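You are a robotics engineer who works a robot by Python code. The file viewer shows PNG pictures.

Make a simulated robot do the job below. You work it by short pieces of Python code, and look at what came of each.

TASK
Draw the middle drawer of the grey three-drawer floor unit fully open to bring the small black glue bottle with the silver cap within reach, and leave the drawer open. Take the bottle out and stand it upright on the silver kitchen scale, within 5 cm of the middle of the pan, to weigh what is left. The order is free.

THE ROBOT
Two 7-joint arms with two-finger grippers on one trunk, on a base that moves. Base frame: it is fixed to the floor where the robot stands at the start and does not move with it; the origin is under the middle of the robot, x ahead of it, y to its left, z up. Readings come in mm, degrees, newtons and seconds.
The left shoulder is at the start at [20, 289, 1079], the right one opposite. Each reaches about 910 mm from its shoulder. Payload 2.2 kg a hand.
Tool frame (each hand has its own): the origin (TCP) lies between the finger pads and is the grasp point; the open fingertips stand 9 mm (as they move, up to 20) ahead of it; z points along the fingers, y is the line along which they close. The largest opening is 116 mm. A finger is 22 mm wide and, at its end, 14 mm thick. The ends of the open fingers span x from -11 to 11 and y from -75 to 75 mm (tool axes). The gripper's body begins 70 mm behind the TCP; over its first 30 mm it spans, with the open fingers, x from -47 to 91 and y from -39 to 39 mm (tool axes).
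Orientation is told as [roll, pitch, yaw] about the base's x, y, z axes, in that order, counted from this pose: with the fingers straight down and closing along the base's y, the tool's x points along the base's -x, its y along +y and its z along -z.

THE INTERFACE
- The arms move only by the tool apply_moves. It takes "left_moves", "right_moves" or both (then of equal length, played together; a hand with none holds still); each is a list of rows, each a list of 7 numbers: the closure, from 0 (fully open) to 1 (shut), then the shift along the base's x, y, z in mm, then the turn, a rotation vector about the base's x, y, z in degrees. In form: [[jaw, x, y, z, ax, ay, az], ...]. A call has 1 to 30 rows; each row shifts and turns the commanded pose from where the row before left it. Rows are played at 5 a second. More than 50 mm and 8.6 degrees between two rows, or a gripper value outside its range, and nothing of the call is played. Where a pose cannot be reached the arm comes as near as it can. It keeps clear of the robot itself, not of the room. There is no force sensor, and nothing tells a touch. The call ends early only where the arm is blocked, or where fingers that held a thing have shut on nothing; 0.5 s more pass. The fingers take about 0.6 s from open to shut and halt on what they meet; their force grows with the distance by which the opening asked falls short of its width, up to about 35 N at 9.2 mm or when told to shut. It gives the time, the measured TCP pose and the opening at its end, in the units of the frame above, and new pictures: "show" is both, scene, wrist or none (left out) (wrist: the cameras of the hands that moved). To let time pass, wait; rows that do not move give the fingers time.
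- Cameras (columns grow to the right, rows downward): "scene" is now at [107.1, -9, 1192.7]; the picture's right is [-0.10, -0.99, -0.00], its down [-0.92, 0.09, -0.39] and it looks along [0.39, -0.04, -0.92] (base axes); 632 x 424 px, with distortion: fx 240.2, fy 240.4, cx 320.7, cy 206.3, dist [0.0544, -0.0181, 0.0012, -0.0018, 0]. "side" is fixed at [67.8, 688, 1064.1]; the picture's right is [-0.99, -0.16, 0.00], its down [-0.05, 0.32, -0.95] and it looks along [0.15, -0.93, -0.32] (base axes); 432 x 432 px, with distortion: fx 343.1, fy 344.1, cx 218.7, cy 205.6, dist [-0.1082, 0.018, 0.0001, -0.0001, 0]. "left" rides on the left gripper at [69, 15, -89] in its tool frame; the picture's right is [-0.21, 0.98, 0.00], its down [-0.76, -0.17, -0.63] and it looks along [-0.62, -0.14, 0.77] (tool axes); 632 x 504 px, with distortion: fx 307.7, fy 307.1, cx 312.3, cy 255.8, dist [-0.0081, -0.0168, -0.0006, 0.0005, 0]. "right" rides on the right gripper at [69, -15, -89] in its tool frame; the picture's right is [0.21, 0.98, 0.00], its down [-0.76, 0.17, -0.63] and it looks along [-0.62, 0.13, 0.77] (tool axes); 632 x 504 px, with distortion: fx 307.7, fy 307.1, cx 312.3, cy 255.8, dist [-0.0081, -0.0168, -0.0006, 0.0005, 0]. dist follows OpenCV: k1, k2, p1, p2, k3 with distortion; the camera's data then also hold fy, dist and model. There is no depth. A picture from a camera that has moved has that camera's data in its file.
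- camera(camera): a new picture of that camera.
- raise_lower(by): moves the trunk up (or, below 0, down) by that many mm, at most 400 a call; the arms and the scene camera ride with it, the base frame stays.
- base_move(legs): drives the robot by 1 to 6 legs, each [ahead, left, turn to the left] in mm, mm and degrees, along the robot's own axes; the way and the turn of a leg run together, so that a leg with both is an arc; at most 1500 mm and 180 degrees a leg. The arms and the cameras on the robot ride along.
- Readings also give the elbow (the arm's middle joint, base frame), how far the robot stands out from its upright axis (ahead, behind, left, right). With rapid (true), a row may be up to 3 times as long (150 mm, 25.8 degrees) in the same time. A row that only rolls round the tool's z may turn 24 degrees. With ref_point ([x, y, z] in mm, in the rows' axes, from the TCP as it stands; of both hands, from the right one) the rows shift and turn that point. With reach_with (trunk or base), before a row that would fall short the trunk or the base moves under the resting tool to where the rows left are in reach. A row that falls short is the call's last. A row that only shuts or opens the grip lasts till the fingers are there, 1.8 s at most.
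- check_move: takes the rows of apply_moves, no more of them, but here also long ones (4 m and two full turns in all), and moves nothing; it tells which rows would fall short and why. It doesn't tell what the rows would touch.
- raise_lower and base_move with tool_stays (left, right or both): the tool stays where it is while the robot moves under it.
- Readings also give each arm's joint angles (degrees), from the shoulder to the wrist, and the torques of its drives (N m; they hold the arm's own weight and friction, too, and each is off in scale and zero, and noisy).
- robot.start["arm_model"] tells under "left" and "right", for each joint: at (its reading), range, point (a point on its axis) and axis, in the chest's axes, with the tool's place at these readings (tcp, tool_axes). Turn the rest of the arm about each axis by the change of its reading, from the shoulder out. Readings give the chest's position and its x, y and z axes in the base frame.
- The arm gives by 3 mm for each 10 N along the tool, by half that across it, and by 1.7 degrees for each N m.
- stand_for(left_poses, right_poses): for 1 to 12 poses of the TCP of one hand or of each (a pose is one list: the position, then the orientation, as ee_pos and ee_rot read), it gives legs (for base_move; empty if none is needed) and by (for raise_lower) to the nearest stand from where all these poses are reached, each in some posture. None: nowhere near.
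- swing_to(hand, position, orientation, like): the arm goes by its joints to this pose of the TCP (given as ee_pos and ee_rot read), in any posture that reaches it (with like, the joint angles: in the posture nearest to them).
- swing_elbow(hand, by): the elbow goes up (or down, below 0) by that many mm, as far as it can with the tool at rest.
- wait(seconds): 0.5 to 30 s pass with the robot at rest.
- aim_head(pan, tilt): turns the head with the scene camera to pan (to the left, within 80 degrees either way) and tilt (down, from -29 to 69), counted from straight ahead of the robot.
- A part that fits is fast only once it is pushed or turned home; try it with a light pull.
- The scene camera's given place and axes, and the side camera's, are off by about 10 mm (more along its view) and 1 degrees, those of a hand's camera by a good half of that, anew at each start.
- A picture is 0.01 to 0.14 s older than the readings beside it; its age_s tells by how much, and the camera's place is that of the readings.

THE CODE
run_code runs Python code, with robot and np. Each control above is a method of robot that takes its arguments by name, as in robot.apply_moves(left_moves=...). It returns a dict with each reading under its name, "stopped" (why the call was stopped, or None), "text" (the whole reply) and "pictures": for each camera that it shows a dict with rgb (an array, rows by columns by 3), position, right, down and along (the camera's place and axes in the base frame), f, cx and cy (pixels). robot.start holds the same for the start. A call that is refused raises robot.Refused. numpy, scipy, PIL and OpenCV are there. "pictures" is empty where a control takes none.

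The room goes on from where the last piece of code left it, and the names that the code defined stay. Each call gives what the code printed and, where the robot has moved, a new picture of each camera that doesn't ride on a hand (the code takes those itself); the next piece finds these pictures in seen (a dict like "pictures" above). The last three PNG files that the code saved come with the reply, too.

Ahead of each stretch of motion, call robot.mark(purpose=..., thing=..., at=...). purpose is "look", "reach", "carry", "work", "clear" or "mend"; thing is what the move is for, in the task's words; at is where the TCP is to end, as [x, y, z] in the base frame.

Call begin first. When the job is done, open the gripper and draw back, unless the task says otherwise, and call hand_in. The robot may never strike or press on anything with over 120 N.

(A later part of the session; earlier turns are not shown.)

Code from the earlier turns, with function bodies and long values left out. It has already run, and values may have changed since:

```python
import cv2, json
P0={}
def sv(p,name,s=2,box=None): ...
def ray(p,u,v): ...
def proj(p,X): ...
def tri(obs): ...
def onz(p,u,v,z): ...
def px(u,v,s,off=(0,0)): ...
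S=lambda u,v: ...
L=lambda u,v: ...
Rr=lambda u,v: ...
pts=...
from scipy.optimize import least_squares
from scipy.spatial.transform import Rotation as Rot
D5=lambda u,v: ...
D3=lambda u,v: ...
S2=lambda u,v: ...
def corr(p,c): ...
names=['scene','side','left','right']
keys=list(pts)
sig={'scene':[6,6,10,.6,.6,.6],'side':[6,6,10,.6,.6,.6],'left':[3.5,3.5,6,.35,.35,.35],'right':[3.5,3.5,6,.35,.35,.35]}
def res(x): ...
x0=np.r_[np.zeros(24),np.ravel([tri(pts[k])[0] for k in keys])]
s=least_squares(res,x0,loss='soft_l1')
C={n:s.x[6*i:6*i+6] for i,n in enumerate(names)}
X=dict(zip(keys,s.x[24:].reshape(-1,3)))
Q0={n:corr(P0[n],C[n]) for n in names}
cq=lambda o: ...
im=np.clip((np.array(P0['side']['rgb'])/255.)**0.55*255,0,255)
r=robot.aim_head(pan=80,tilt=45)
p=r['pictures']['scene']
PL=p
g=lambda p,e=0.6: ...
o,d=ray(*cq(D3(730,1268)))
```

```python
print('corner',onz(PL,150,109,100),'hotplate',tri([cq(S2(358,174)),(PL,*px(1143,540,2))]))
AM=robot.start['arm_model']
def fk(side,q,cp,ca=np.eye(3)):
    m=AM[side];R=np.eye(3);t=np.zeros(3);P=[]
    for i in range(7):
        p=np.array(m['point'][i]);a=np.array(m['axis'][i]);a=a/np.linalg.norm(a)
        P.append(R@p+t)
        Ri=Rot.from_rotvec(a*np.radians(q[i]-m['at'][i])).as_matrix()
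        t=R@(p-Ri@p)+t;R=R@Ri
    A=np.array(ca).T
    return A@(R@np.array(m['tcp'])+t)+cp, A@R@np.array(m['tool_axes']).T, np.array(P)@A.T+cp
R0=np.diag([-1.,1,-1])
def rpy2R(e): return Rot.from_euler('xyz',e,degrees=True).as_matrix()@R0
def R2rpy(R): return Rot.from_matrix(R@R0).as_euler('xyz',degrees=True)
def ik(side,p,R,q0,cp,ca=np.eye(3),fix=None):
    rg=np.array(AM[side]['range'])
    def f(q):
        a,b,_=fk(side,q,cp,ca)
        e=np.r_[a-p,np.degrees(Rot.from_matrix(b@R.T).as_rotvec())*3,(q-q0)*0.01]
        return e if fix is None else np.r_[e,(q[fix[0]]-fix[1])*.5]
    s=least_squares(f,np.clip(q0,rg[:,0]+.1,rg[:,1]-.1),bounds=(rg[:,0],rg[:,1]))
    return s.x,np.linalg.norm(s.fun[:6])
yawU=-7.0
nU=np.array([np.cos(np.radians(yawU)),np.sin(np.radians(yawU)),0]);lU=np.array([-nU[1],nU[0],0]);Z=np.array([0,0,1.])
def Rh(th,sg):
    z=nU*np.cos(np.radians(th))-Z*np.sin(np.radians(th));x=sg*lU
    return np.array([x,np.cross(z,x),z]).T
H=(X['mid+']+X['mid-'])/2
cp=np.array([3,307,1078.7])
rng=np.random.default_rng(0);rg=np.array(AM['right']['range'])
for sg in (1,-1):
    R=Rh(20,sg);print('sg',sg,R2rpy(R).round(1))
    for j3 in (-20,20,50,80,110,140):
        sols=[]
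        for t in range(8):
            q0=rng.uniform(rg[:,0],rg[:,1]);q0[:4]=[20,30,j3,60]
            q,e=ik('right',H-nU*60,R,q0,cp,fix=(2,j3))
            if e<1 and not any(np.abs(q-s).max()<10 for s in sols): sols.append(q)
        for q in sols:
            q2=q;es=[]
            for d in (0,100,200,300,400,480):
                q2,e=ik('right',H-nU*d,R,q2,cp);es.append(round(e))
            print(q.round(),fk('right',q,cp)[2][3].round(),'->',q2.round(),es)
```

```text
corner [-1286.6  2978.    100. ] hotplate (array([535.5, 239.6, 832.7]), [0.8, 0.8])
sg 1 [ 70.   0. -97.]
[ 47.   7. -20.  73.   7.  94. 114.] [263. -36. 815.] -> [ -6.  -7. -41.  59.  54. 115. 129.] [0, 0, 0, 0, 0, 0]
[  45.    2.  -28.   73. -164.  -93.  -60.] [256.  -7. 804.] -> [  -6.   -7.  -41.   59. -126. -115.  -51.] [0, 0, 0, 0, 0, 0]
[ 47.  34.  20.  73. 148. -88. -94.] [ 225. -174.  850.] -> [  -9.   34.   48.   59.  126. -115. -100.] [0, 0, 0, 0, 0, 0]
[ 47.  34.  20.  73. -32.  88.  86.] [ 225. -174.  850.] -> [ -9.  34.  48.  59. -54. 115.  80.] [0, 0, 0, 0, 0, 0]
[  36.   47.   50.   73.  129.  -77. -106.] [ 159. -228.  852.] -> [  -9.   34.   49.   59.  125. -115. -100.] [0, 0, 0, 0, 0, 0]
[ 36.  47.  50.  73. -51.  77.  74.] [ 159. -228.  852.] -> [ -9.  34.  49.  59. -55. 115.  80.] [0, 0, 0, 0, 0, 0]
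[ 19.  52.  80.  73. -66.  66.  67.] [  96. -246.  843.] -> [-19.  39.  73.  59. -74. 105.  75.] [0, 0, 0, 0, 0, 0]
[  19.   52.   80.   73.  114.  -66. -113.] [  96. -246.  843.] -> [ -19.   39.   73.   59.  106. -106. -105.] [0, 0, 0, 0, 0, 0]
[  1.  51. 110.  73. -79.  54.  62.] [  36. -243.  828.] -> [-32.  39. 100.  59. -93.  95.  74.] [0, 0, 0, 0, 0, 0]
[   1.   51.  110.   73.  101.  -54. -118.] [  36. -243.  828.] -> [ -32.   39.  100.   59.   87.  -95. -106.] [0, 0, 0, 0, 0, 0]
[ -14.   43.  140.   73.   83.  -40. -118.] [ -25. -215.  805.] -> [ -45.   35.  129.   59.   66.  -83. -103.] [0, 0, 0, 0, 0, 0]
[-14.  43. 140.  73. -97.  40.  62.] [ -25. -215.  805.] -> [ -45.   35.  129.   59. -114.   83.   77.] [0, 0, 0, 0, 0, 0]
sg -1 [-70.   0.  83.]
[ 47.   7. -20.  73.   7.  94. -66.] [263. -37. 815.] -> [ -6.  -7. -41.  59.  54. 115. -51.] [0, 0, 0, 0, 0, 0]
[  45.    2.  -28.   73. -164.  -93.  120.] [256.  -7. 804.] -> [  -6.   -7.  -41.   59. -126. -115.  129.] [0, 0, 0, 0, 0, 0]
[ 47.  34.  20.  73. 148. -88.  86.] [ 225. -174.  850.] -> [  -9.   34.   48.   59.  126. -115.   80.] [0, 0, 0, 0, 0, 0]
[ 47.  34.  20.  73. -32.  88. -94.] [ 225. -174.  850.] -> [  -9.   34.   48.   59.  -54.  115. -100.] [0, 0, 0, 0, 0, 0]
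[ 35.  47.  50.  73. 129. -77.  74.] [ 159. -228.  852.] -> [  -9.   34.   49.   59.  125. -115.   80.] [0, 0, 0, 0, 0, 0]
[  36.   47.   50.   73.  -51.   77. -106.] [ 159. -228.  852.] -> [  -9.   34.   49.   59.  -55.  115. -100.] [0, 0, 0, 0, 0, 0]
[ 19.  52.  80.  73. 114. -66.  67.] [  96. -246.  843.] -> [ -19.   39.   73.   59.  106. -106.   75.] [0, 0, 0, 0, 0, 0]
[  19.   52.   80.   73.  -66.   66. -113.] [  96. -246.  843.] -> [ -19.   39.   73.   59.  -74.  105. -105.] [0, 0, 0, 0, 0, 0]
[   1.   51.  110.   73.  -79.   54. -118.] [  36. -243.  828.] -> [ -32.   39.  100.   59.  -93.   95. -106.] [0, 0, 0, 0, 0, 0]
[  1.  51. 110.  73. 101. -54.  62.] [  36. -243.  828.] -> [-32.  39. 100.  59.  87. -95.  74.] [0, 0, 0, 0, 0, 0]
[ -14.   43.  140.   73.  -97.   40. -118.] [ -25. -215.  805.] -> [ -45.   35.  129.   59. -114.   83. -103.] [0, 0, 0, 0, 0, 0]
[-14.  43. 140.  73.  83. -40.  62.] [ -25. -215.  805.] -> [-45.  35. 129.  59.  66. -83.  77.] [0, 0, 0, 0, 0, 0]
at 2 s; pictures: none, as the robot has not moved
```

```python
robot.mark(purpose='reach',thing='middle drawer handle',at=[393,-144,981])
r=robot.base_move(legs=[[0,310,0]])
print(r['text'])
if not r['stopped']:
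    r=robot.aim_head(pan=-45,tilt=52)
    print(r['text'])
    P1={c:robot.camera(camera=c)['pictures'][c] for c in ['scene','right','left']}
    sv(g(P1['scene'],.8),'a.png',2);sv(g(P1['right'],.8),'b.png',2)
    cp=np.array(r['chest position']);ca=np.array(r['chest axes']);qs=np.array(r['right_joint angles'])
    R=Rh(20,-1)
    for back in (120,170):
        pre=H-R[:,2]*back
        q,e=ik('right',pre,R,np.array([19,52,80,73,114,-66,67.]),cp,ca,fix=(2,80));print(pre,q.round(),e)
        for t in np.linspace(0,1,11):
            a,b,Pj=fk('right',qs+(q-qs)*t,cp,ca);print(a.round(),Pj[5].round(),Pj[3].round())
```

```text
time_s: 4.7
left_ee_pos: [472.2, 268.0, 947.7]
left_ee_rot: [0.2, 0.1, -0.1]
left_grip_width: 114.3
left_joint angles: [112.0, 2.4, 75.0, 83.9, 113.6, 79.4, -103.6]
left_joint torques: [22.63, 3.11, 8.57, -3.03, 0.04, -0.08, -0.01]
left_elbow: [362.9, 585.4, 1207.4]
right_ee_pos: [393.7, -141.1, 982.1]
right_ee_rot: [0.1, 0.1, -0.1]
right_grip_width: 114.4
right_joint angles: [161.9, 6.6, -23.3, 117.0, 1.9, -43.7, -25.5]
right_joint torques: [14.03, -5.58, -1.07, -5.77, 0.29, 0.05, -0.01]
right_elbow: [161.3, -32.5, 1413.4]
trunk travel left (down, up): [-223.0, 267.0]
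robot x, y, heading: [0.9, 311.9, 0.2]
stands out: [519.0, 300.0, 352.0, 529.0]
chest position: [3.9, 310.2, 1078.1]
chest axes: [[1.0, -0.0016, -0.0039], [0.0016, 1.0, 0.0015], [0.0039, -0.0015, 1.0]]
head pan, tilt: [79.9, 45.0]
time_s: 7.2
left_ee_pos: [472.2, 265.5, 948.1]
left_ee_rot: [0.2, 0.1, -0.1]
left_grip_width: 114.3
left_joint angles: [112.0, 2.4, 75.0, 83.9, 113.6, 79.4, -103.6]
left_joint torques: [21.89, 3.1, 8.5, -2.8, 0.08, -0.09, 0.0]
left_elbow: [362.9, 585.4, 1207.4]
right_ee_pos: [393.2, -142.7, 981.2]
right_ee_rot: [0.1, 0.1, -0.1]
right_grip_width: 114.4
right_joint angles: [161.9, 6.6, -23.3, 117.1, 1.9, -43.7, -25.5]
right_joint torques: [13.79, -5.64, -1.48, -5.77, 0.3, 0.05, -0.01]
right_elbow: [159.0, -32.6, 1413.2]
trunk travel left (down, up): [-223.0, 267.0]
robot x, y, heading: [0.9, 311.4, 0.2]
stands out: [519.0, 300.0, 352.0, 529.0]
chest position: [4.1, 309.3, 1078.1]
chest axes: [[1.0, -0.0018, -0.0039], [0.0018, 1.0, 0.0022], [0.0039, -0.0022, 1.0]]
head pan, tilt: [-44.9, 51.9]
[ 291.04038744 -176.55041295  491.708511  ] [ 16.  60.  80.  87. 113. -71.  61.] 0.0007668668042503535
[ 389. -141.  984.] [ 389. -141. 1191.] [ 158.  -31. 1413.]
[398. -51. 894.] [ 433. -108. 1091.] [ 237.  -60. 1361.]
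[386.  38. 827.] [448. -74. 990.] [ 296.  -87. 1291.]
[370. 116. 786.] [439. -44. 898.] [ 332. -113. 1210.]
[366. 172. 762.] [414. -22. 817.] [ 343. -139. 1126.]
[377. 198. 741.] [379. -10. 749.] [ 331. -165. 1045.]
[397. 187. 708.] [336. -11. 690.] [ 298. -189.  974.]
[412. 138. 659.] [286. -26. 641.] [ 249. -213.  920.]
[404.  56. 596.] [229. -56. 602.] [ 190. -235.  885.]
[364. -53. 534.] [166. -99. 574.] [ 128. -256.  870.]
[ 291. -177.  492.] [  97. -153.  563.] [  70. -276.  876.]
[ 244.40597271 -170.82442681  508.80951816] [ 11.  63.  80.  93. 111. -76.  60.] 0.0009406967229182665
[ 389. -141.  984.] [ 389. -141. 1191.] [ 158.  -31. 1413.]
[390. -49. 890.] [ 430. -108. 1085.] [ 239.  -61. 1359.]
[369.  40. 822.] [440. -75. 980.] [ 298.  -90. 1286.]
[346. 118. 783.] [425. -45. 885.] [ 333. -119. 1202.]
[337. 173. 762.] [393. -22. 805.] [ 341. -146. 1115.]
[345. 197. 744.] [350. -10. 738.] [ 325. -172. 1033.]
[362. 185. 713.] [301. -11. 683.] [ 286. -198.  963.]
[373. 137. 664.] [245. -25. 638.] [ 232. -222.  912.]
[361.  55. 603.] [185. -54. 605.] [ 170. -245.  882.]
[318. -51. 545.] [119. -95. 584.] [ 107. -267.  875.]
[ 244. -171.  509.] [  51. -147.  580.] [  51. -286.  887.]
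at 7 s; pictures: scene, side, a.png, b.png
```

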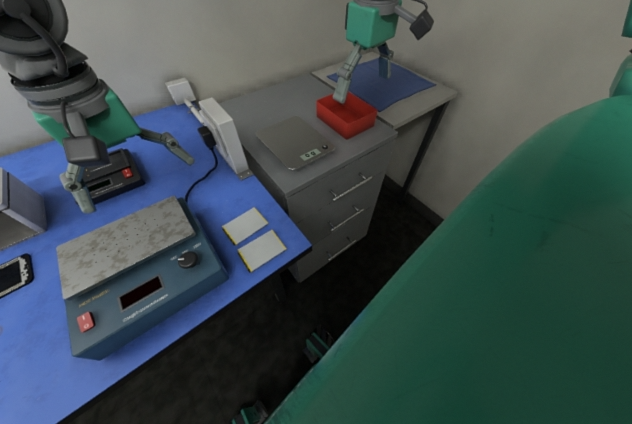

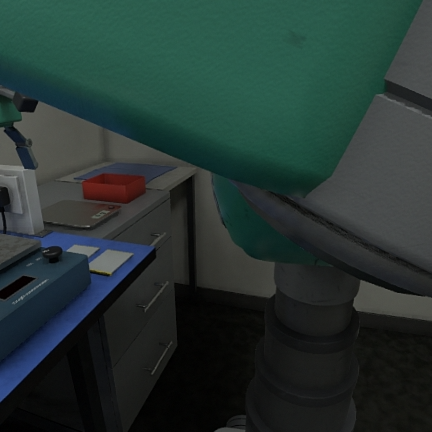

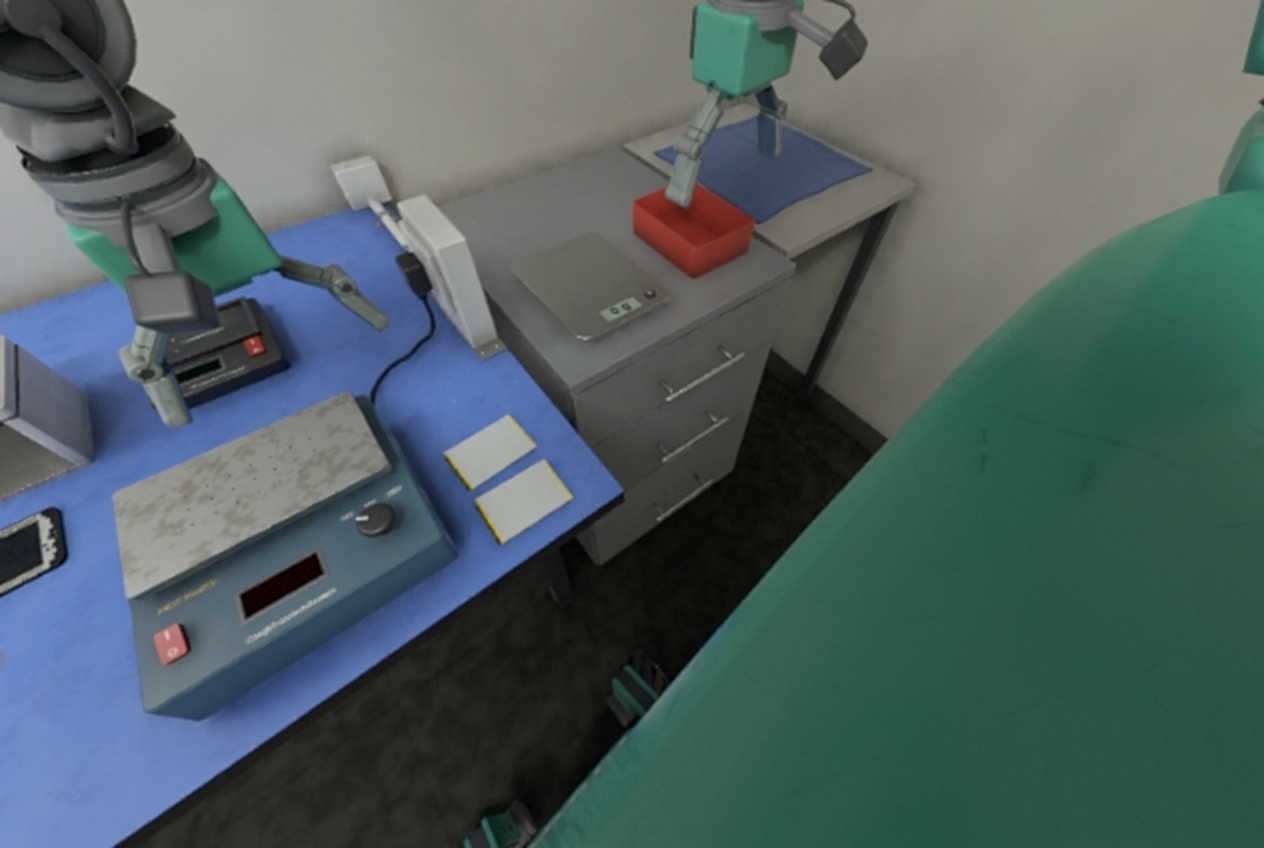

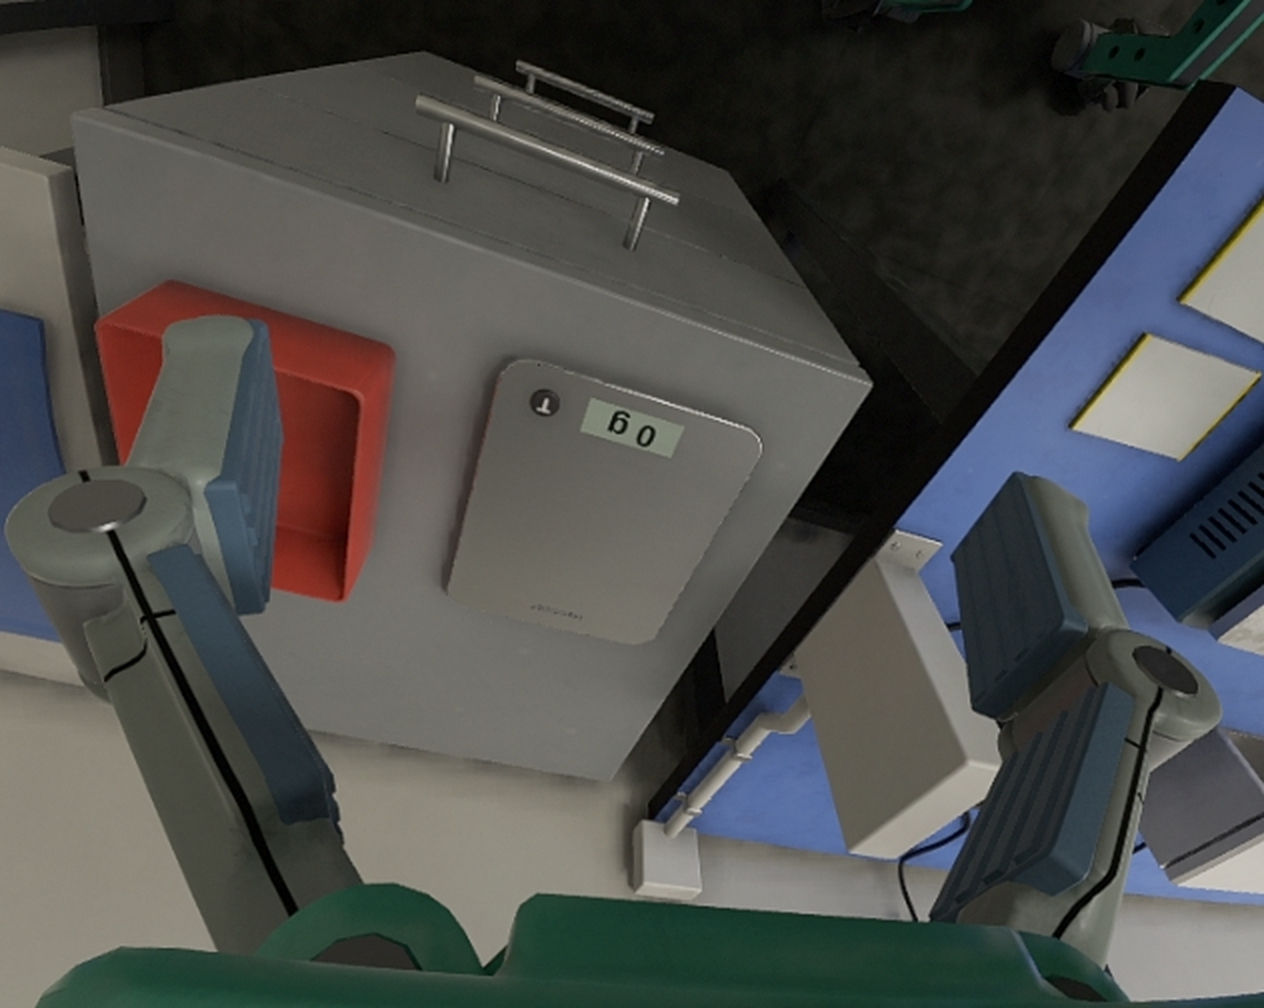

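```python
for k in P1: P1[k]['name']=k
R1=lambda u,v:(P1['right'],*px(u,v,2)); S1=lambda u,v:(P1['scene'],*px(u,v,2))
add={'top+':[R1(678,200),S1(668,400)],'top-':[R1(417,104),S1(744,354)],'mid+':[R1(663,152),S1(663,461)],'mid-':[R1(475,80),S1(726,419)],
'bot+':[R1(653,119),S1(657,521)],'bot-':[R1(517,66),S1(712,482)],'cTop+':[R1(873,384),S1(571,389)],'cTop-':[R1(72,114),S1(795,264)],
'cBot+':[R1(728,170),S1(599,565)],'cBot-':[R1(425,52),S1(734,468)],'cBack+':[R1(612,781)],'button':[R1(545,403),S1(650,294)],'logo':[R1(557,612)],
'tabcorner':[R1(1236,86),S1(624,492)],'card1':[R1(1072,428),S1(510,415)],'redFL':[R1(361,392),S1(695,247)],'redFR':[R1(97,325),S1(754,221)],'redBL':[R1(343,600),S1(634,201)],'midpost+':[R1(636,173)]}
for k in add: pts[k]+=add[k]
s=least_squares(res,s.x if len(s.x)>20 else x0,loss='soft_l1')
C={n:s.x[6*i:6*i+6] for i,n in enumerate(names)};X=dict(zip(keys,s.x[24:].reshape(-1,3)))
print(np.sqrt(np.mean(s.fun**2)))
for n in C: print(n,C[n].round(2))
for k in X: print(k,X[k].round(1))
H=(X['mid+']+X['mid-'])/2
from scipy.spatial.transform import Slerp
def rows_from(p0,Ra,poses):
    out=[]
    for j,p,R in poses:
        out.append([float(j),*map(float,np.array(p)-p0),*map(float,np.degrees(Rot.from_matrix(R@Ra.T).as_rotvec()))]);p0=np.array(p);Ra=R
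    return out
def bez(P,t):
    P=[np.array(p,float) for p in P]
    while len(P)>1: P=[a*(1-t)+b*t for a,b in zip(P[:-1],P[1:])]
    return P[0]
def sl(Ra,Rb,t): return Slerp([0,1],Rot.from_matrix([Ra,Rb]))(np.clip(t,0,1)).as_matrix()
p0=np.array(r['right_ee_pos']);Ra=rpy2R(r['right_ee_rot'])
for sg in (-1,1):
    R=Rh(20,sg);pre=H-R[:,2]*80
    poses=[(0.5*t,bez([p0,[250,-170,850],[190,-170,530],pre],t),sl(Ra,R,t/0.9)) for t in np.linspace(0,1,19)[1:]]
    rows=rows_from(p0,Ra,poses+[(.6,H,R)]+[(1,H-nU*d,R) for d in (100,200,300,350,400,450,520)])
    print(sg,robot.check_move(right_moves=rows)['text'])
```

```text
1.057532946444653
scene [-3.8  -2.55  0.2  -0.79 -0.5  -1.02]
side [ 2.84  2.48 -3.32 -0.41 -0.03 -0.32]
left [  2.29  -5.17 -10.53  -0.37   0.1    0.21]
right [-6.36  3.42 14.75  0.48  0.22 -0.08]
top+ [ 416.7 -106.4  624. ]
top- [ 398.5 -273.2  623.4]
mid+ [ 416.6 -106.2  439.7]
mid- [ 397.7 -272.5  439.9]
bot+ [ 416.8 -105.6  184.2]
bot- [ 397.8 -272.   184.1]
cTop+ [474.5  27.6 714.2]
cTop- [ 421.5 -415.7  714.6]
cBot+ [470.5  30.4  42.1]
cBot- [ 419.4 -413.    42.1]
cBack+ [985.7 -30.9 714.4]
cBack- [ 932.9 -475.6  714.5]
midpost+ [ 450.2 -128.4  439.5]
midpost- [ 436.3 -256.6  439.1]
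button [ 518.2 -167.6  737. ]
logo [ 700.1 -133.2  733.9]
tabcorner [291.9  95.1 757.3]
sidetab [ 453.2 -437.9  711.7]
redFL [ 512.9 -260.5  774.2]
redFR [ 498.5 -383.1  775.8]
redBL [ 673.  -279.5  775.4]
redBR [ 660.7 -402.4  774.2]
card1 [455.5 127.  762. ]
-1 right hand would fall short: row 5, 6, 7, 8, 9, 10, 11, 12, 13, 14, 15, 16, 17 (row 5: joint 4 at its end (1 is at the shoulder); short by 37.0 mm and 7.0 degrees; another posture of the arm reaches the last pose; with reach_with the robot looks for a place from which the rows are in reach)
1 every row is in reach
at 7 s; pictures: scene, side
```

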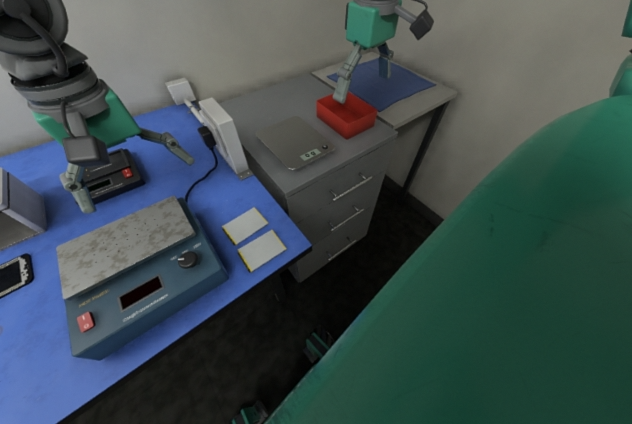

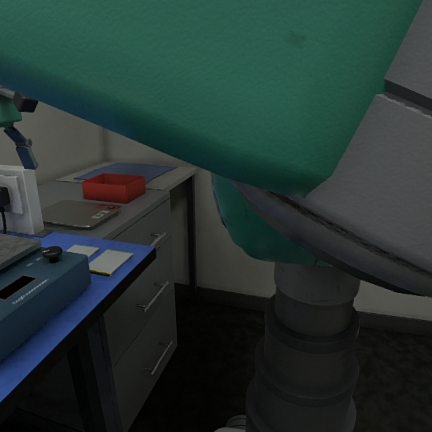

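```python
def simpath(poses,q,cp,ca,side='right',every=1):
    for i,(j,p,R) in enumerate(poses):
        q,e=ik(side,p,R,q,cp,ca);Pj=fk(side,q,cp,ca)[2]
        if i%every==0 or i==len(poses)-1: print(i,np.round(p),'wr',Pj[5].round(),'el',Pj[3].round(),q.round(),round(e))
    return q
R=Rh(20,1);pre=H-R[:,2]*80
poses=[(0.5*t,bez([p0,[270,-220,850],[190,-220,530],pre],t),sl(Ra,R,t/0.9)) for t in np.linspace(0,1,19)[1:]]
full=poses+[(.6,H,R)]+[(1,H-nU*d,R) for d in (100,200,300,350,400,450,520)]
simpath(full,qs,cp,ca)
print(robot.check_move(right_moves=rows_from(p0,Ra,full))['text'])
tips=np.array([[11,-57,9],[-11,-57,9],[11,57,9],[-11,57,9]])@Ra.T+p0
print(proj(P1['right'],tips)*2,proj(corr(P1['right'],C['right']),tips)*2)
```

```text
0 [ 373. -155.  958.] wr [ 360. -166. 1165.] el [ 150.  -64. 1409.] [163.  12. -26. 121.   3. -37. -26.] 0
1 [ 354. -166.  931.] wr [ 326. -187. 1136.] el [ 137. -101. 1402.] [164.  17. -29. 126.   5. -29. -27.] 0
2 [ 336. -175.  902.] wr [ 293. -204. 1103.] el [ 122. -143. 1388.] [166.  24. -33. 129.   5. -21. -28.] 0
3 [ 319. -183.  871.] wr [ 261. -219. 1067.] el [ 103. -191. 1363.] [168.  33. -37. 132.   5. -13. -30.] 0
4 [ 304. -190.  838.] wr [ 231. -230. 1028.] el [  87. -231. 1333.] [170.  41. -43. 134.  25.  -7. -53.] 0
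5 [ 291. -196.  804.] wr [ 202. -239.  986.] el [  79. -262. 1299.] [ 170.   48.  -48.  134.   91.   -8. -121.] 0
6 [ 280. -200.  769.] wr [ 175. -244.  943.] el [ 103. -277. 1271.] [ 162.   51.  -50.  133.  106.  -20. -136.] 0
7 [ 270. -203.  734.] wr [ 151. -247.  898.] el [  96. -302. 1226.] [ 159.   59.  -52.  130.  110.  -27. -141.] 0
8 [ 263. -205.  699.] wr [ 130. -247.  853.] el [  80. -324. 1177.] [ 157.   68.  -53.  127.  111.  -33. -143.] 0
9 [ 259. -206.  664.] wr [ 113. -243.  807.] el [  59. -337. 1127.] [ 157.   77.  -54.  123.  110.  -37. -143.] 0
10 [ 257. -206.  631.] wr [  99. -237.  763.] el [  38. -342. 1078.] [ 156.   85.  -54.  117.  108.  -40. -141.] 0
11 [ 258. -205.  599.] wr [  90. -229.  719.] el [  17. -339. 1030.] [ 157.   93.  -54.  112.  105.  -43. -139.] 0
12 [ 261. -203.  569.] wr [  85. -217.  677.] el [  -1. -329.  984.] [ 158.  101.  -54.  106.  103.  -46. -135.] 0
13 [ 269. -200.  542.] wr [  85. -204.  638.] el [ -14. -314.  942.] [ 159.  109.  -53.  100.  100.  -48. -131.] 0
14 [ 279. -197.  518.] wr [  90. -188.  602.] el [ -22. -294.  903.] [ 161.  116.  -53.   93.   98.  -50. -127.] 0
15 [ 293. -192.  497.] wr [ 100. -171.  570.] el [ -24. -272.  868.] [ 164.  122.  -53.   87.   97.  -52. -123.] 0
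16 [ 311. -186.  480.] wr [ 117. -163.  551.] el [ -17. -256.  846.] [ 167.  126.  -53.   82.   96.  -51. -122.] 0
17 [ 333. -180.  467.] wr [ 139. -156.  538.] el [  -6. -243.  830.] [ 170.  129.  -53.   78.   95.  -48. -122.] 0
18 [ 407. -189.  440.] wr [ 213. -166.  511.] el [  -7. -165.  767.] [ 170.  147.  -24.   63.   61.  -27. -108.] 0
19 [ 308. -177.  440.] wr [ 114. -153.  511.] el [ -79. -172.  787.] [ 156.  146.  -21.   72.   62.  -33. -110.] 0
20 [ 209. -165.  440.] wr [  15. -141.  511.] el [-133. -174.  812.] [ 145.  145.  -22.   76.   60.  -42. -109.] 0
21 [ 109. -153.  440.] wr [ -84. -129.  511.] el [-172. -169.  834.] [ 137.  146.  -25.   74.   56.  -53. -106.] 0
22 [  60. -147.  440.] wr [-134. -123.  511.] el [-187. -163.  842.] [ 134.  147.  -27.   71.   54.  -59. -104.] 0
23 [  10. -141.  440.] wr [-183. -117.  511.] el [-193. -161.  845.] [ 133.  147.  -32.   67.   56.  -66. -103.] 0
24 [ -39. -135.  440.] wr [-233. -111.  511.] el [-192. -158.  843.] [ 134.  147.  -41.   61.   59.  -75. -102.] 0
25 [-109. -126.  440.] wr [-303. -102.  511.] el [-165. -150.  815.] [ 143.  147.  -72.   48.   80.  -94. -100.] 0
every row is in reach
[[318.5429873  373.83899392]
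 [328.63125787 474.11771987]
 [916.2586617  486.07294025]
 [865.80838009 563.73953866]] [[310.17774169 333.90713713]
 [321.72940061 453.71672927]
 [988.46602653 468.94215828]
 [924.34190078 558.22192563]]
at 7 s; pictures: scene, side
```

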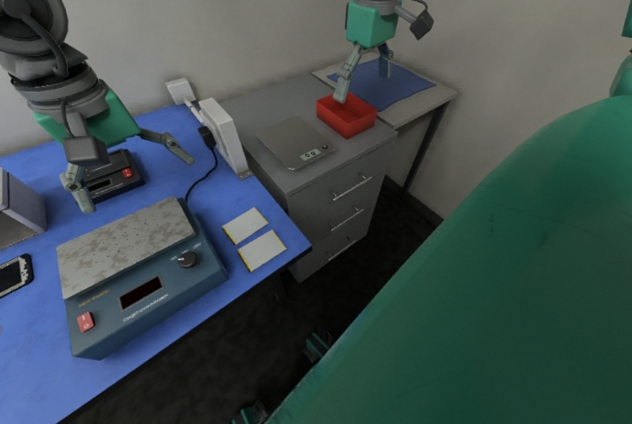

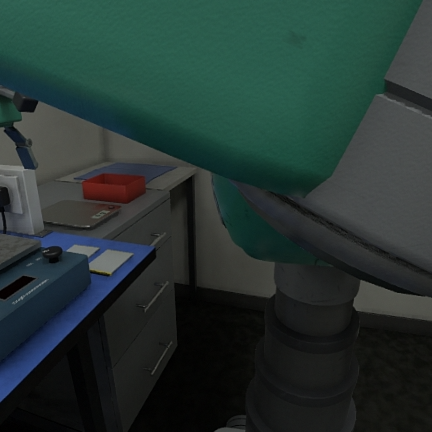

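```python
robot.mark(purpose='reach',thing='middle drawer handle',at=pre.round().tolist())
cmd={'p':p0.copy(),'R':Ra.copy()}
def go(poses,show='wrist',**kw):
    global r
    r=robot.apply_moves(right_moves=rows_from(cmd['p'],cmd['R'],poses),show=show,**kw)
    cmd['p']=np.array(poses[-1][1],float);cmd['R']=poses[-1][2]
    print('stopped',r['stopped'],'t',r['time_s'],'cmd',cmd['p'].round(1),R2rpy(cmd['R']).round(1))
    for k in ['right_ee_pos','right_ee_rot','right_grip_width','right_joint angles','right_joint torques','right_elbow','chest position','left_ee_pos']: print('  ',k,r[k])
    if r['stopped']: print(r['text'])
    return r
r2=go(poses[:11])
if not r['stopped'] and r['right_elbow'][1]<-60:
    r3=go(poses[11:],show='both')
    sv(g(r3['pictures']['right'],.8),'b.png',2)
    sv(g(r3['pictures']['scene'],.8),'c.png',4,(250,100,500,330))
sv(g(r2['pictures']['right'],.8),'a.png',2)
```

```text
stopped None t 10.9 cmd [ 256.7 -206.4  630.9] [ 49.2 -13.8 -67.2]
   right_ee_pos [255.5, -203.9, 632.3]
   right_ee_rot [49.0, -13.8, -67.3]
   right_grip_width 79.0
   right_joint angles [146.9, 83.5, -46.3, 119.0, 109.5, -42.6, -142.2]
   right_joint torques [3.74, -14.01, 1.58, 2.67, -0.1, -0.73, -0.01]
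   right_elbow [48.5, -341.1, 1082.7]
   chest position [4.3, 308.7, 1079.1]
   left_ee_pos [472.2, 265.7, 948.1]
stopped None t 12.8 cmd [ 332.6 -180.2  467.2] [ 70.  -0. -97.]
   right_ee_pos [332.3, -178.1, 467.4]
   right_ee_rot [70.0, 0.0, -97.0]
   right_grip_width 56.5
   right_joint angles [162.6, 133.1, -40.0, 79.7, 88.4, -42.3, -123.2]
   right_joint torques [2.16, -11.9, 3.25, 4.62, -0.06, -0.83, -0.02]
   right_elbow [-38.2, -226.8, 821.9]
   chest position [3.2, 308.4, 1077.4]
   left_ee_pos [472.2, 265.6, 948.0]
at 13 s; pictures: scene, side, b.png, c.png, a.png
```

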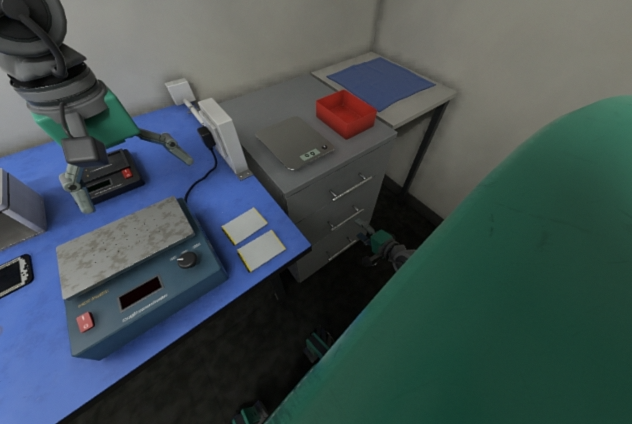

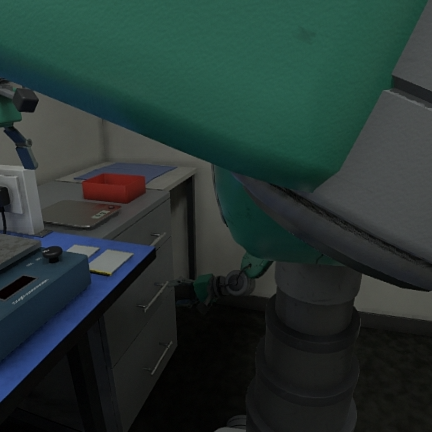

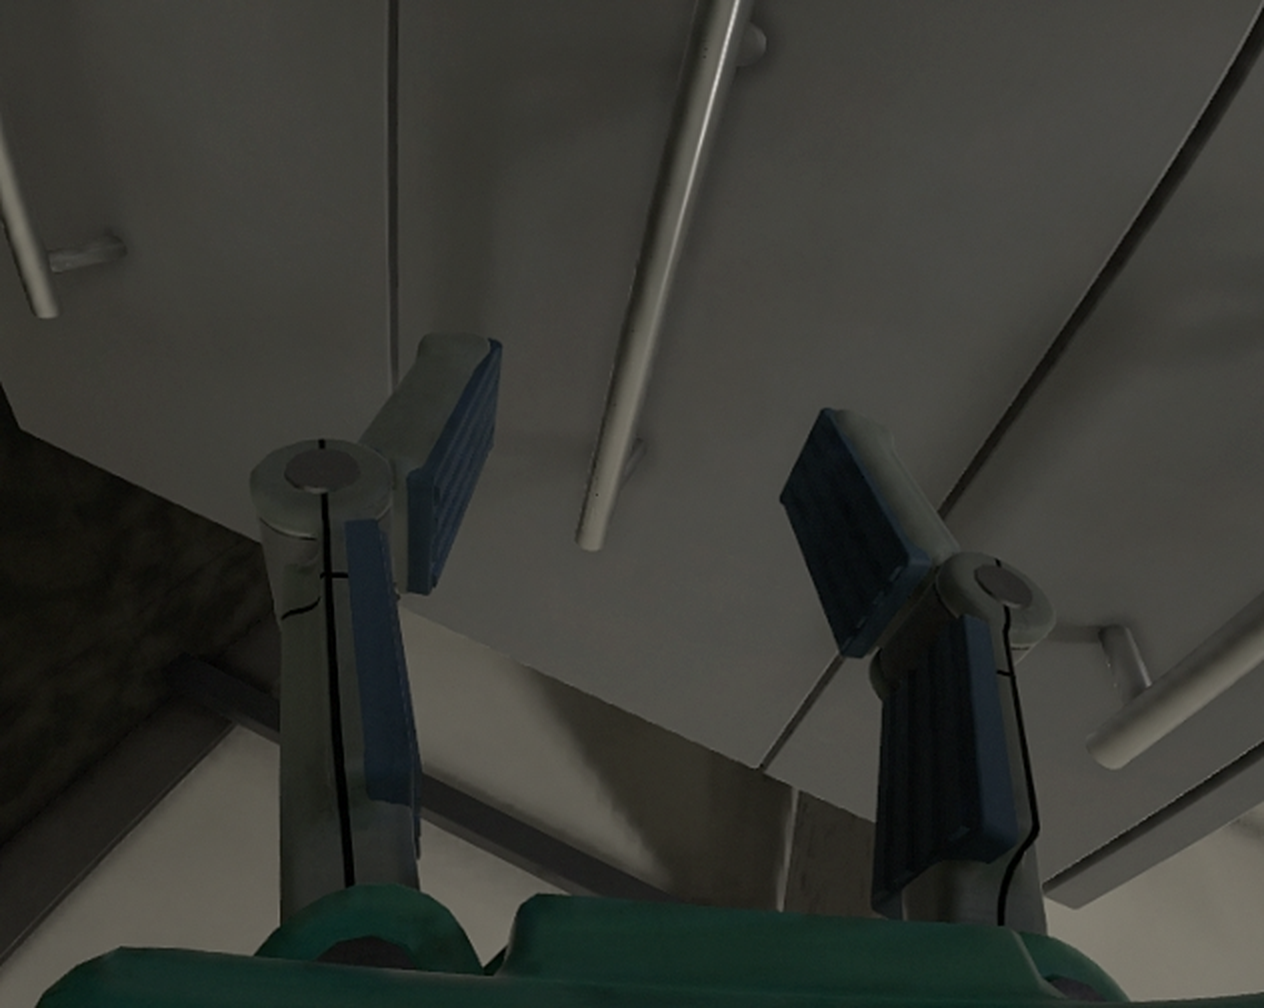

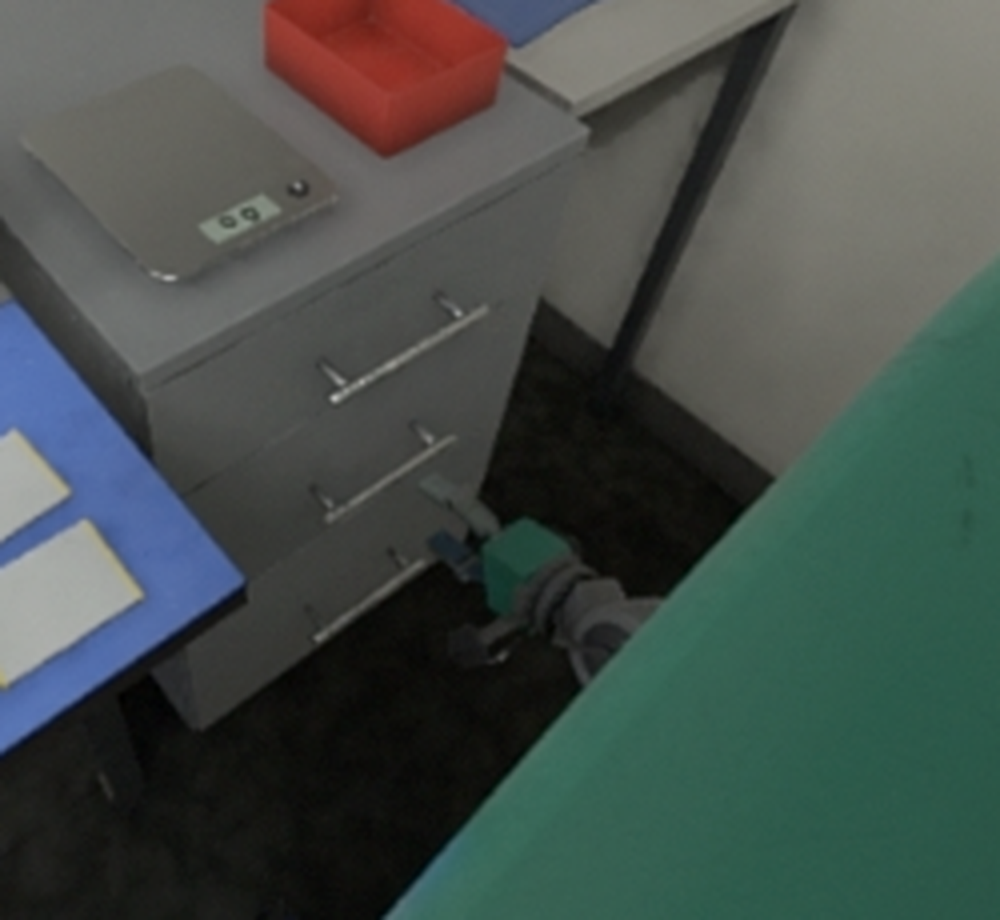

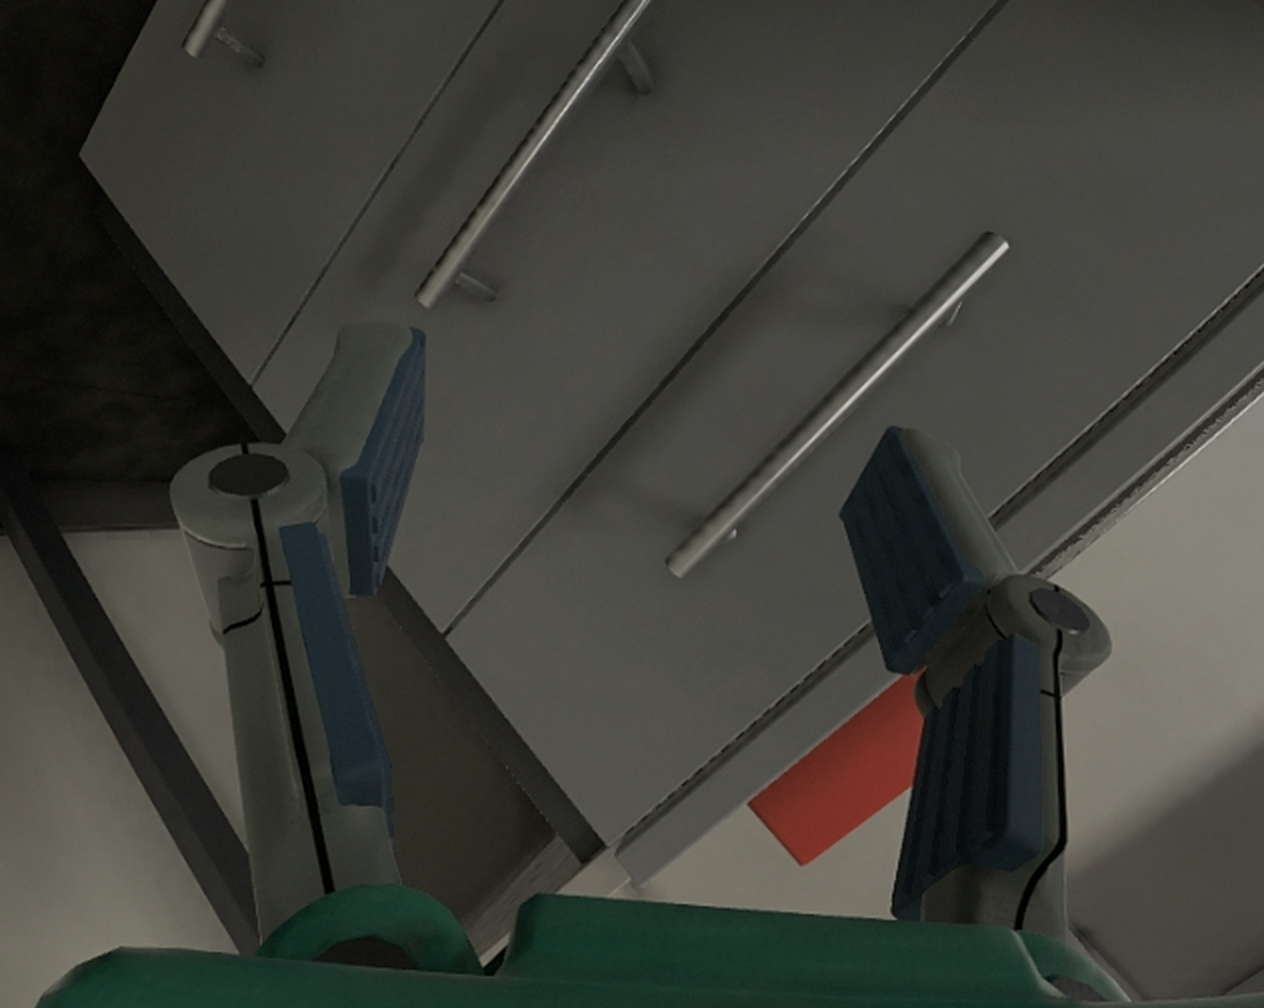

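```python
p2=r2['pictures']['right'];p3=r3['pictures']['right'];p2['name']=p3['name']='right'
R2=lambda u,v:(p2,*px(u,v,2));R3=lambda u,v:(p3,*px(u,v,2))
add={'top+':[R2(997,240)],'top-':[R2(675,570),R3(1103,752)],'mid-':[R2(424,301),R3(589,544)],'bot-':[R2(190,51),R3(47,314)],
'cBot-':[R2(79,154),R3(21,430)],'cTop-':[R2(636,886),R3(1078,909)],'midpost+':[R2(643,86),R3(750,44)],'midpost-':[R2(492,295),R3(639,447)],'redFR':[R2(804,865)]}
for k in add: pts[k]+=add[k]
pts['gap1']=[R2(446,632),R3(762,769)]
keys=list(pts)
sig['right']=[5,5,15,.5,.5,.5];sig['left']=[5,5,15,.5,.5,.5];sig['scene']=sig['side']=[8,8,20,.8,.8,.8]
s=least_squares(res,np.r_[s.x,tri(pts['gap1'])[0]],loss='soft_l1')
C={n:s.x[6*i:6*i+6] for i,n in enumerate(names)};X=dict(zip(keys,s.x[24:].reshape(-1,3)))
print(np.sqrt(np.mean(s.fun**2)))
for n in C: print(n,C[n].round(2))
for k in X: print(k,X[k].round(1))
print(proj(corr(P1['right'],C['right']),tips)*2)
cc=lambda o:(corr(o[0],C[o[0]['name']]),o[1],o[2])
for k in ['mid-','mid+','midpost+','midpost-','top-']: print(k,tri([cc(o) for o in pts[k]]))
for a,b in [('cTop+','cTop-'),('cBot+','cBot-'),('mid+','mid-'),('cBack+','cBack-')]:
    d=X[a]-X[b];print(np.degrees(np.arctan2(-d[0],d[1])))
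for a,b in [('cBack+','cTop+'),('cBack-','cTop-')]:
    d=X[a]-X[b];print(np.degrees(np.arctan2(d[1],d[0])),np.linalg.norm(d))
H=(X['mid+']+X['mid-'])/2;print(H,((X['midpost+']+X['midpost-'])/2-H)@nU)
print(proj(cc(R3(0,0))[0],[H,H+lU*40,H+Z*6,H-Z*6])*2)
```

```text
1.1201517281141793
scene [-4.8  -0.5  -0.51 -0.62 -0.37 -1.02]
side [ 2.76  5.38 -1.58 -0.19 -0.01 -0.28]
left [ 2.750e+00 -5.470e+00 -1.192e+01 -4.600e-01 -1.000e-02  1.400e-01]
right [-6.21  3.23 12.48  0.39  0.13 -0.11]
top+ [ 416.8 -106.8  621.3]
top- [ 398.4 -274.1  621.3]
mid+ [ 416.4 -107.1  441.2]
mid- [ 396.9 -273.5  440.7]
bot+ [ 416.6 -106.8  187.9]
bot- [ 397.1 -273.2  188. ]
cTop+ [473.8  27.3 715.4]
cTop- [ 420.6 -416.3  715.7]
cBot+ [470.1  28.3  48. ]
cBot- [ 418.9 -413.7   48. ]
cBack+ [986.3 -31.3 715.8]
cBack- [ 934.4 -476.8  715.8]
midpost+ [ 449.4 -131.9  441. ]
midpost- [ 436.  -257.1  441.4]
button [ 517.8 -168.2  737.6]
logo [ 699.8 -133.6  735.3]
tabcorner [291.   95.4 757.6]
sidetab [ 452.4 -438.5  713.1]
redFL [ 512.2 -261.   775.6]
redFR [ 497.9 -383.4  777.2]
redBL [ 672.3 -280.2  777.2]
redBR [ 660.1 -403.   776. ]
card1 [454.9 127.  762.4]
gap1 [ 418.3 -409.7  548.7]
[[317.77843065 338.46493265]
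 [328.32974964 455.07416218]
 [981.54947331 470.2043893 ]
 [919.23273133 557.68014433]]
mid- (array([ 396.9, -272.8,  441.2]), [0.8, 1.2, 2.6, 2.6, 0.7, 3.1, 1.5, 1.5])
mid+ (array([ 415.5, -108.3,  442.7]), [3.8, 1.6, 2.0, 0.9, 1.0, 0.9])
midpost+ (array([ 447.9, -129.7,  441.3]), [2.6, 2.4, 2.9, 5.0, 11.6, 2.5, 2.2])
midpost- (array([ 436.6, -257.1,  440.2]), [1.4, 1.2, 1.6, 2.0, 1.1, 1.3])
top- (array([ 398.2, -274.5,  621.4]), [0.6, 2.0, 1.2, 0.8, 0.3, 1.7, 1.6, 0.5])
-6.836657762900622
-6.605640931093474
-6.672619356635164
-6.644664429811095
-6.5253395741995615 515.9019613872586
-6.714326149036137 517.3982092489755
[ 406.6200701  -190.26089729  440.94058694] 36.34872240866462
[[647.35639282 316.32267896]
 [689.13663543 152.0935034 ]
 [667.9445973  323.68100243]
 [626.97304998 309.04242686]]
at 13 s; pictures: none, as the robot has not moved
```

```python
yawU=-6.7
nU=np.array([np.cos(np.radians(yawU)),np.sin(np.radians(yawU)),0]);lU=np.array([-nU[1],nU[0],0])
RH=Rh(20,1);G=H+np.array([0,-2,0])
robot.mark(purpose='reach',thing='middle drawer handle',at=H.round().tolist())
a=cmd['p'].copy()
go([(j,a+(G-a)*t,RH) for j,t in [(.68,.25),(.68,.55),(.68,.8),(.68,.94),(.68,1)]]+[(1,G,RH)])
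rG=r
sv(g(r['pictures']['right'],.7),'a.png',2)
```

```text
stopped None t 14.8 cmd [ 406.6 -192.3  440.9] [ 70.    0.  -96.7]
   right_ee_pos [406.3, -190.6, 443.5]
   right_ee_rot [69.9, 0.1, -96.9]
   right_grip_width 3.5
   right_joint angles [169.3, 145.8, -24.6, 65.1, 64.3, -27.2, -110.6]
   right_joint torques [4.55, -10.32, 2.51, 3.71, 0.15, -0.83, -0.02]
   right_elbow [-11.7, -170.6, 770.3]
   chest position [3.3, 308.8, 1077.7]
   left_ee_pos [472.2, 265.6, 948.1]
at 15 s; pictures: scene, side, a.png
```

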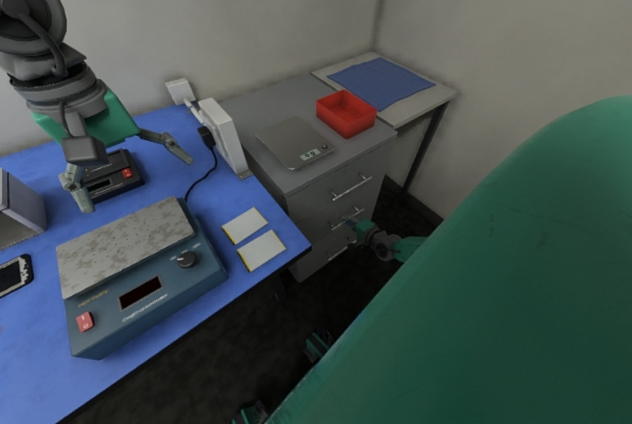

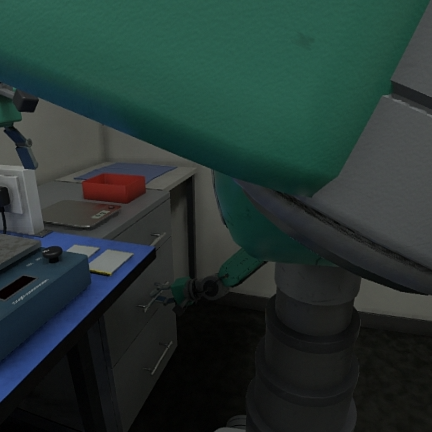

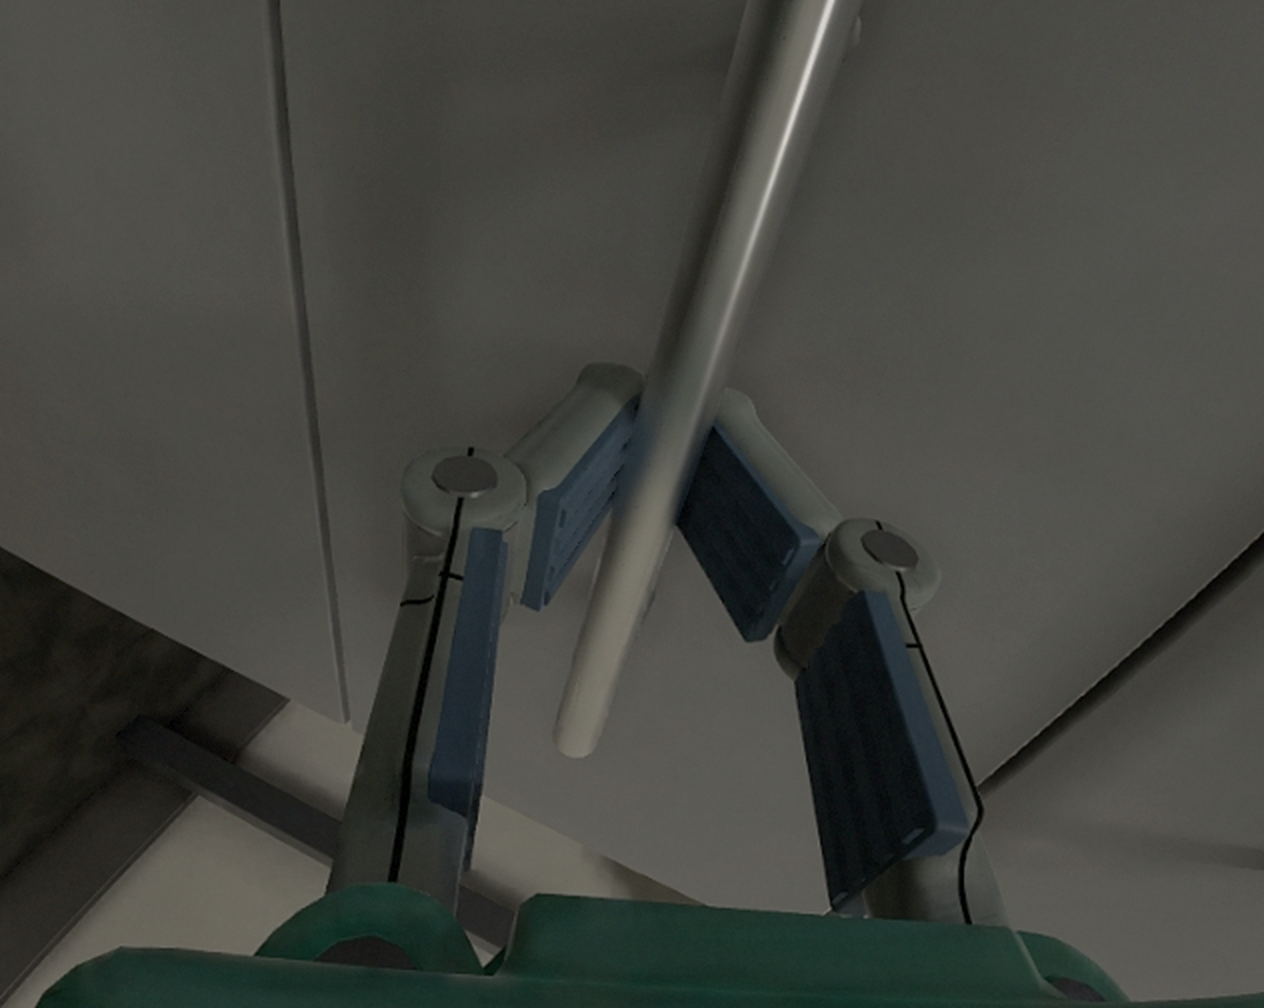

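```python
G=G+Z*2.5
robot.mark(purpose='work',thing='middle drawer',at=(H-nU*400).round().tolist())
steps=[4,9,15,20,24,24,24,24,24,24,24,22,18,13,8,3]
ds=np.cumsum(steps);print(ds[-1])
print(robot.check_move(right_moves=rows_from(cmd['p'],cmd['R'],[(1,G-nU*d,RH) for d in list(ds)+[350,400,450,500]]))['text'])
go([(1,G-nU*d,RH) for d in ds],show='both')
print('pulled',(np.array(rG['right_ee_pos'])-r['right_ee_pos'])@nU)
r4=r
sv(g(r['pictures']['right'],.7),'a.png',2)
sv(g(r['pictures']['scene'],.7),'c.png',4,(250,130,500,360))
sv(g(robot.camera(camera='side')['pictures']['side'],.6),'b.png',4,(80,200,340,432))
```

```text
280
every row is in reach
stopped None t 18.4 cmd [ 128.5 -159.6  443.4] [ 70.    0.  -96.7]
   right_ee_pos [128.8, -157.7, 442.8]
   right_ee_rot [69.8, 0.1, -97.1]
   right_grip_width 3.5
   right_joint angles [141.0, 139.9, -34.4, 76.2, 68.0, -56.6, -111.2]
   right_joint torques [-6.88, -10.12, 1.95, 5.72, -1.0, -3.95, -0.06]
   right_elbow [-140.9, -196.7, 837.7]
   chest position [3.1, 306.8, 1077.5]
   left_ee_pos [470.3, 266.0, 947.7]
pulled 279.44332249749795
at 18 s; pictures: scene, side, a.png, c.png, b.png
```

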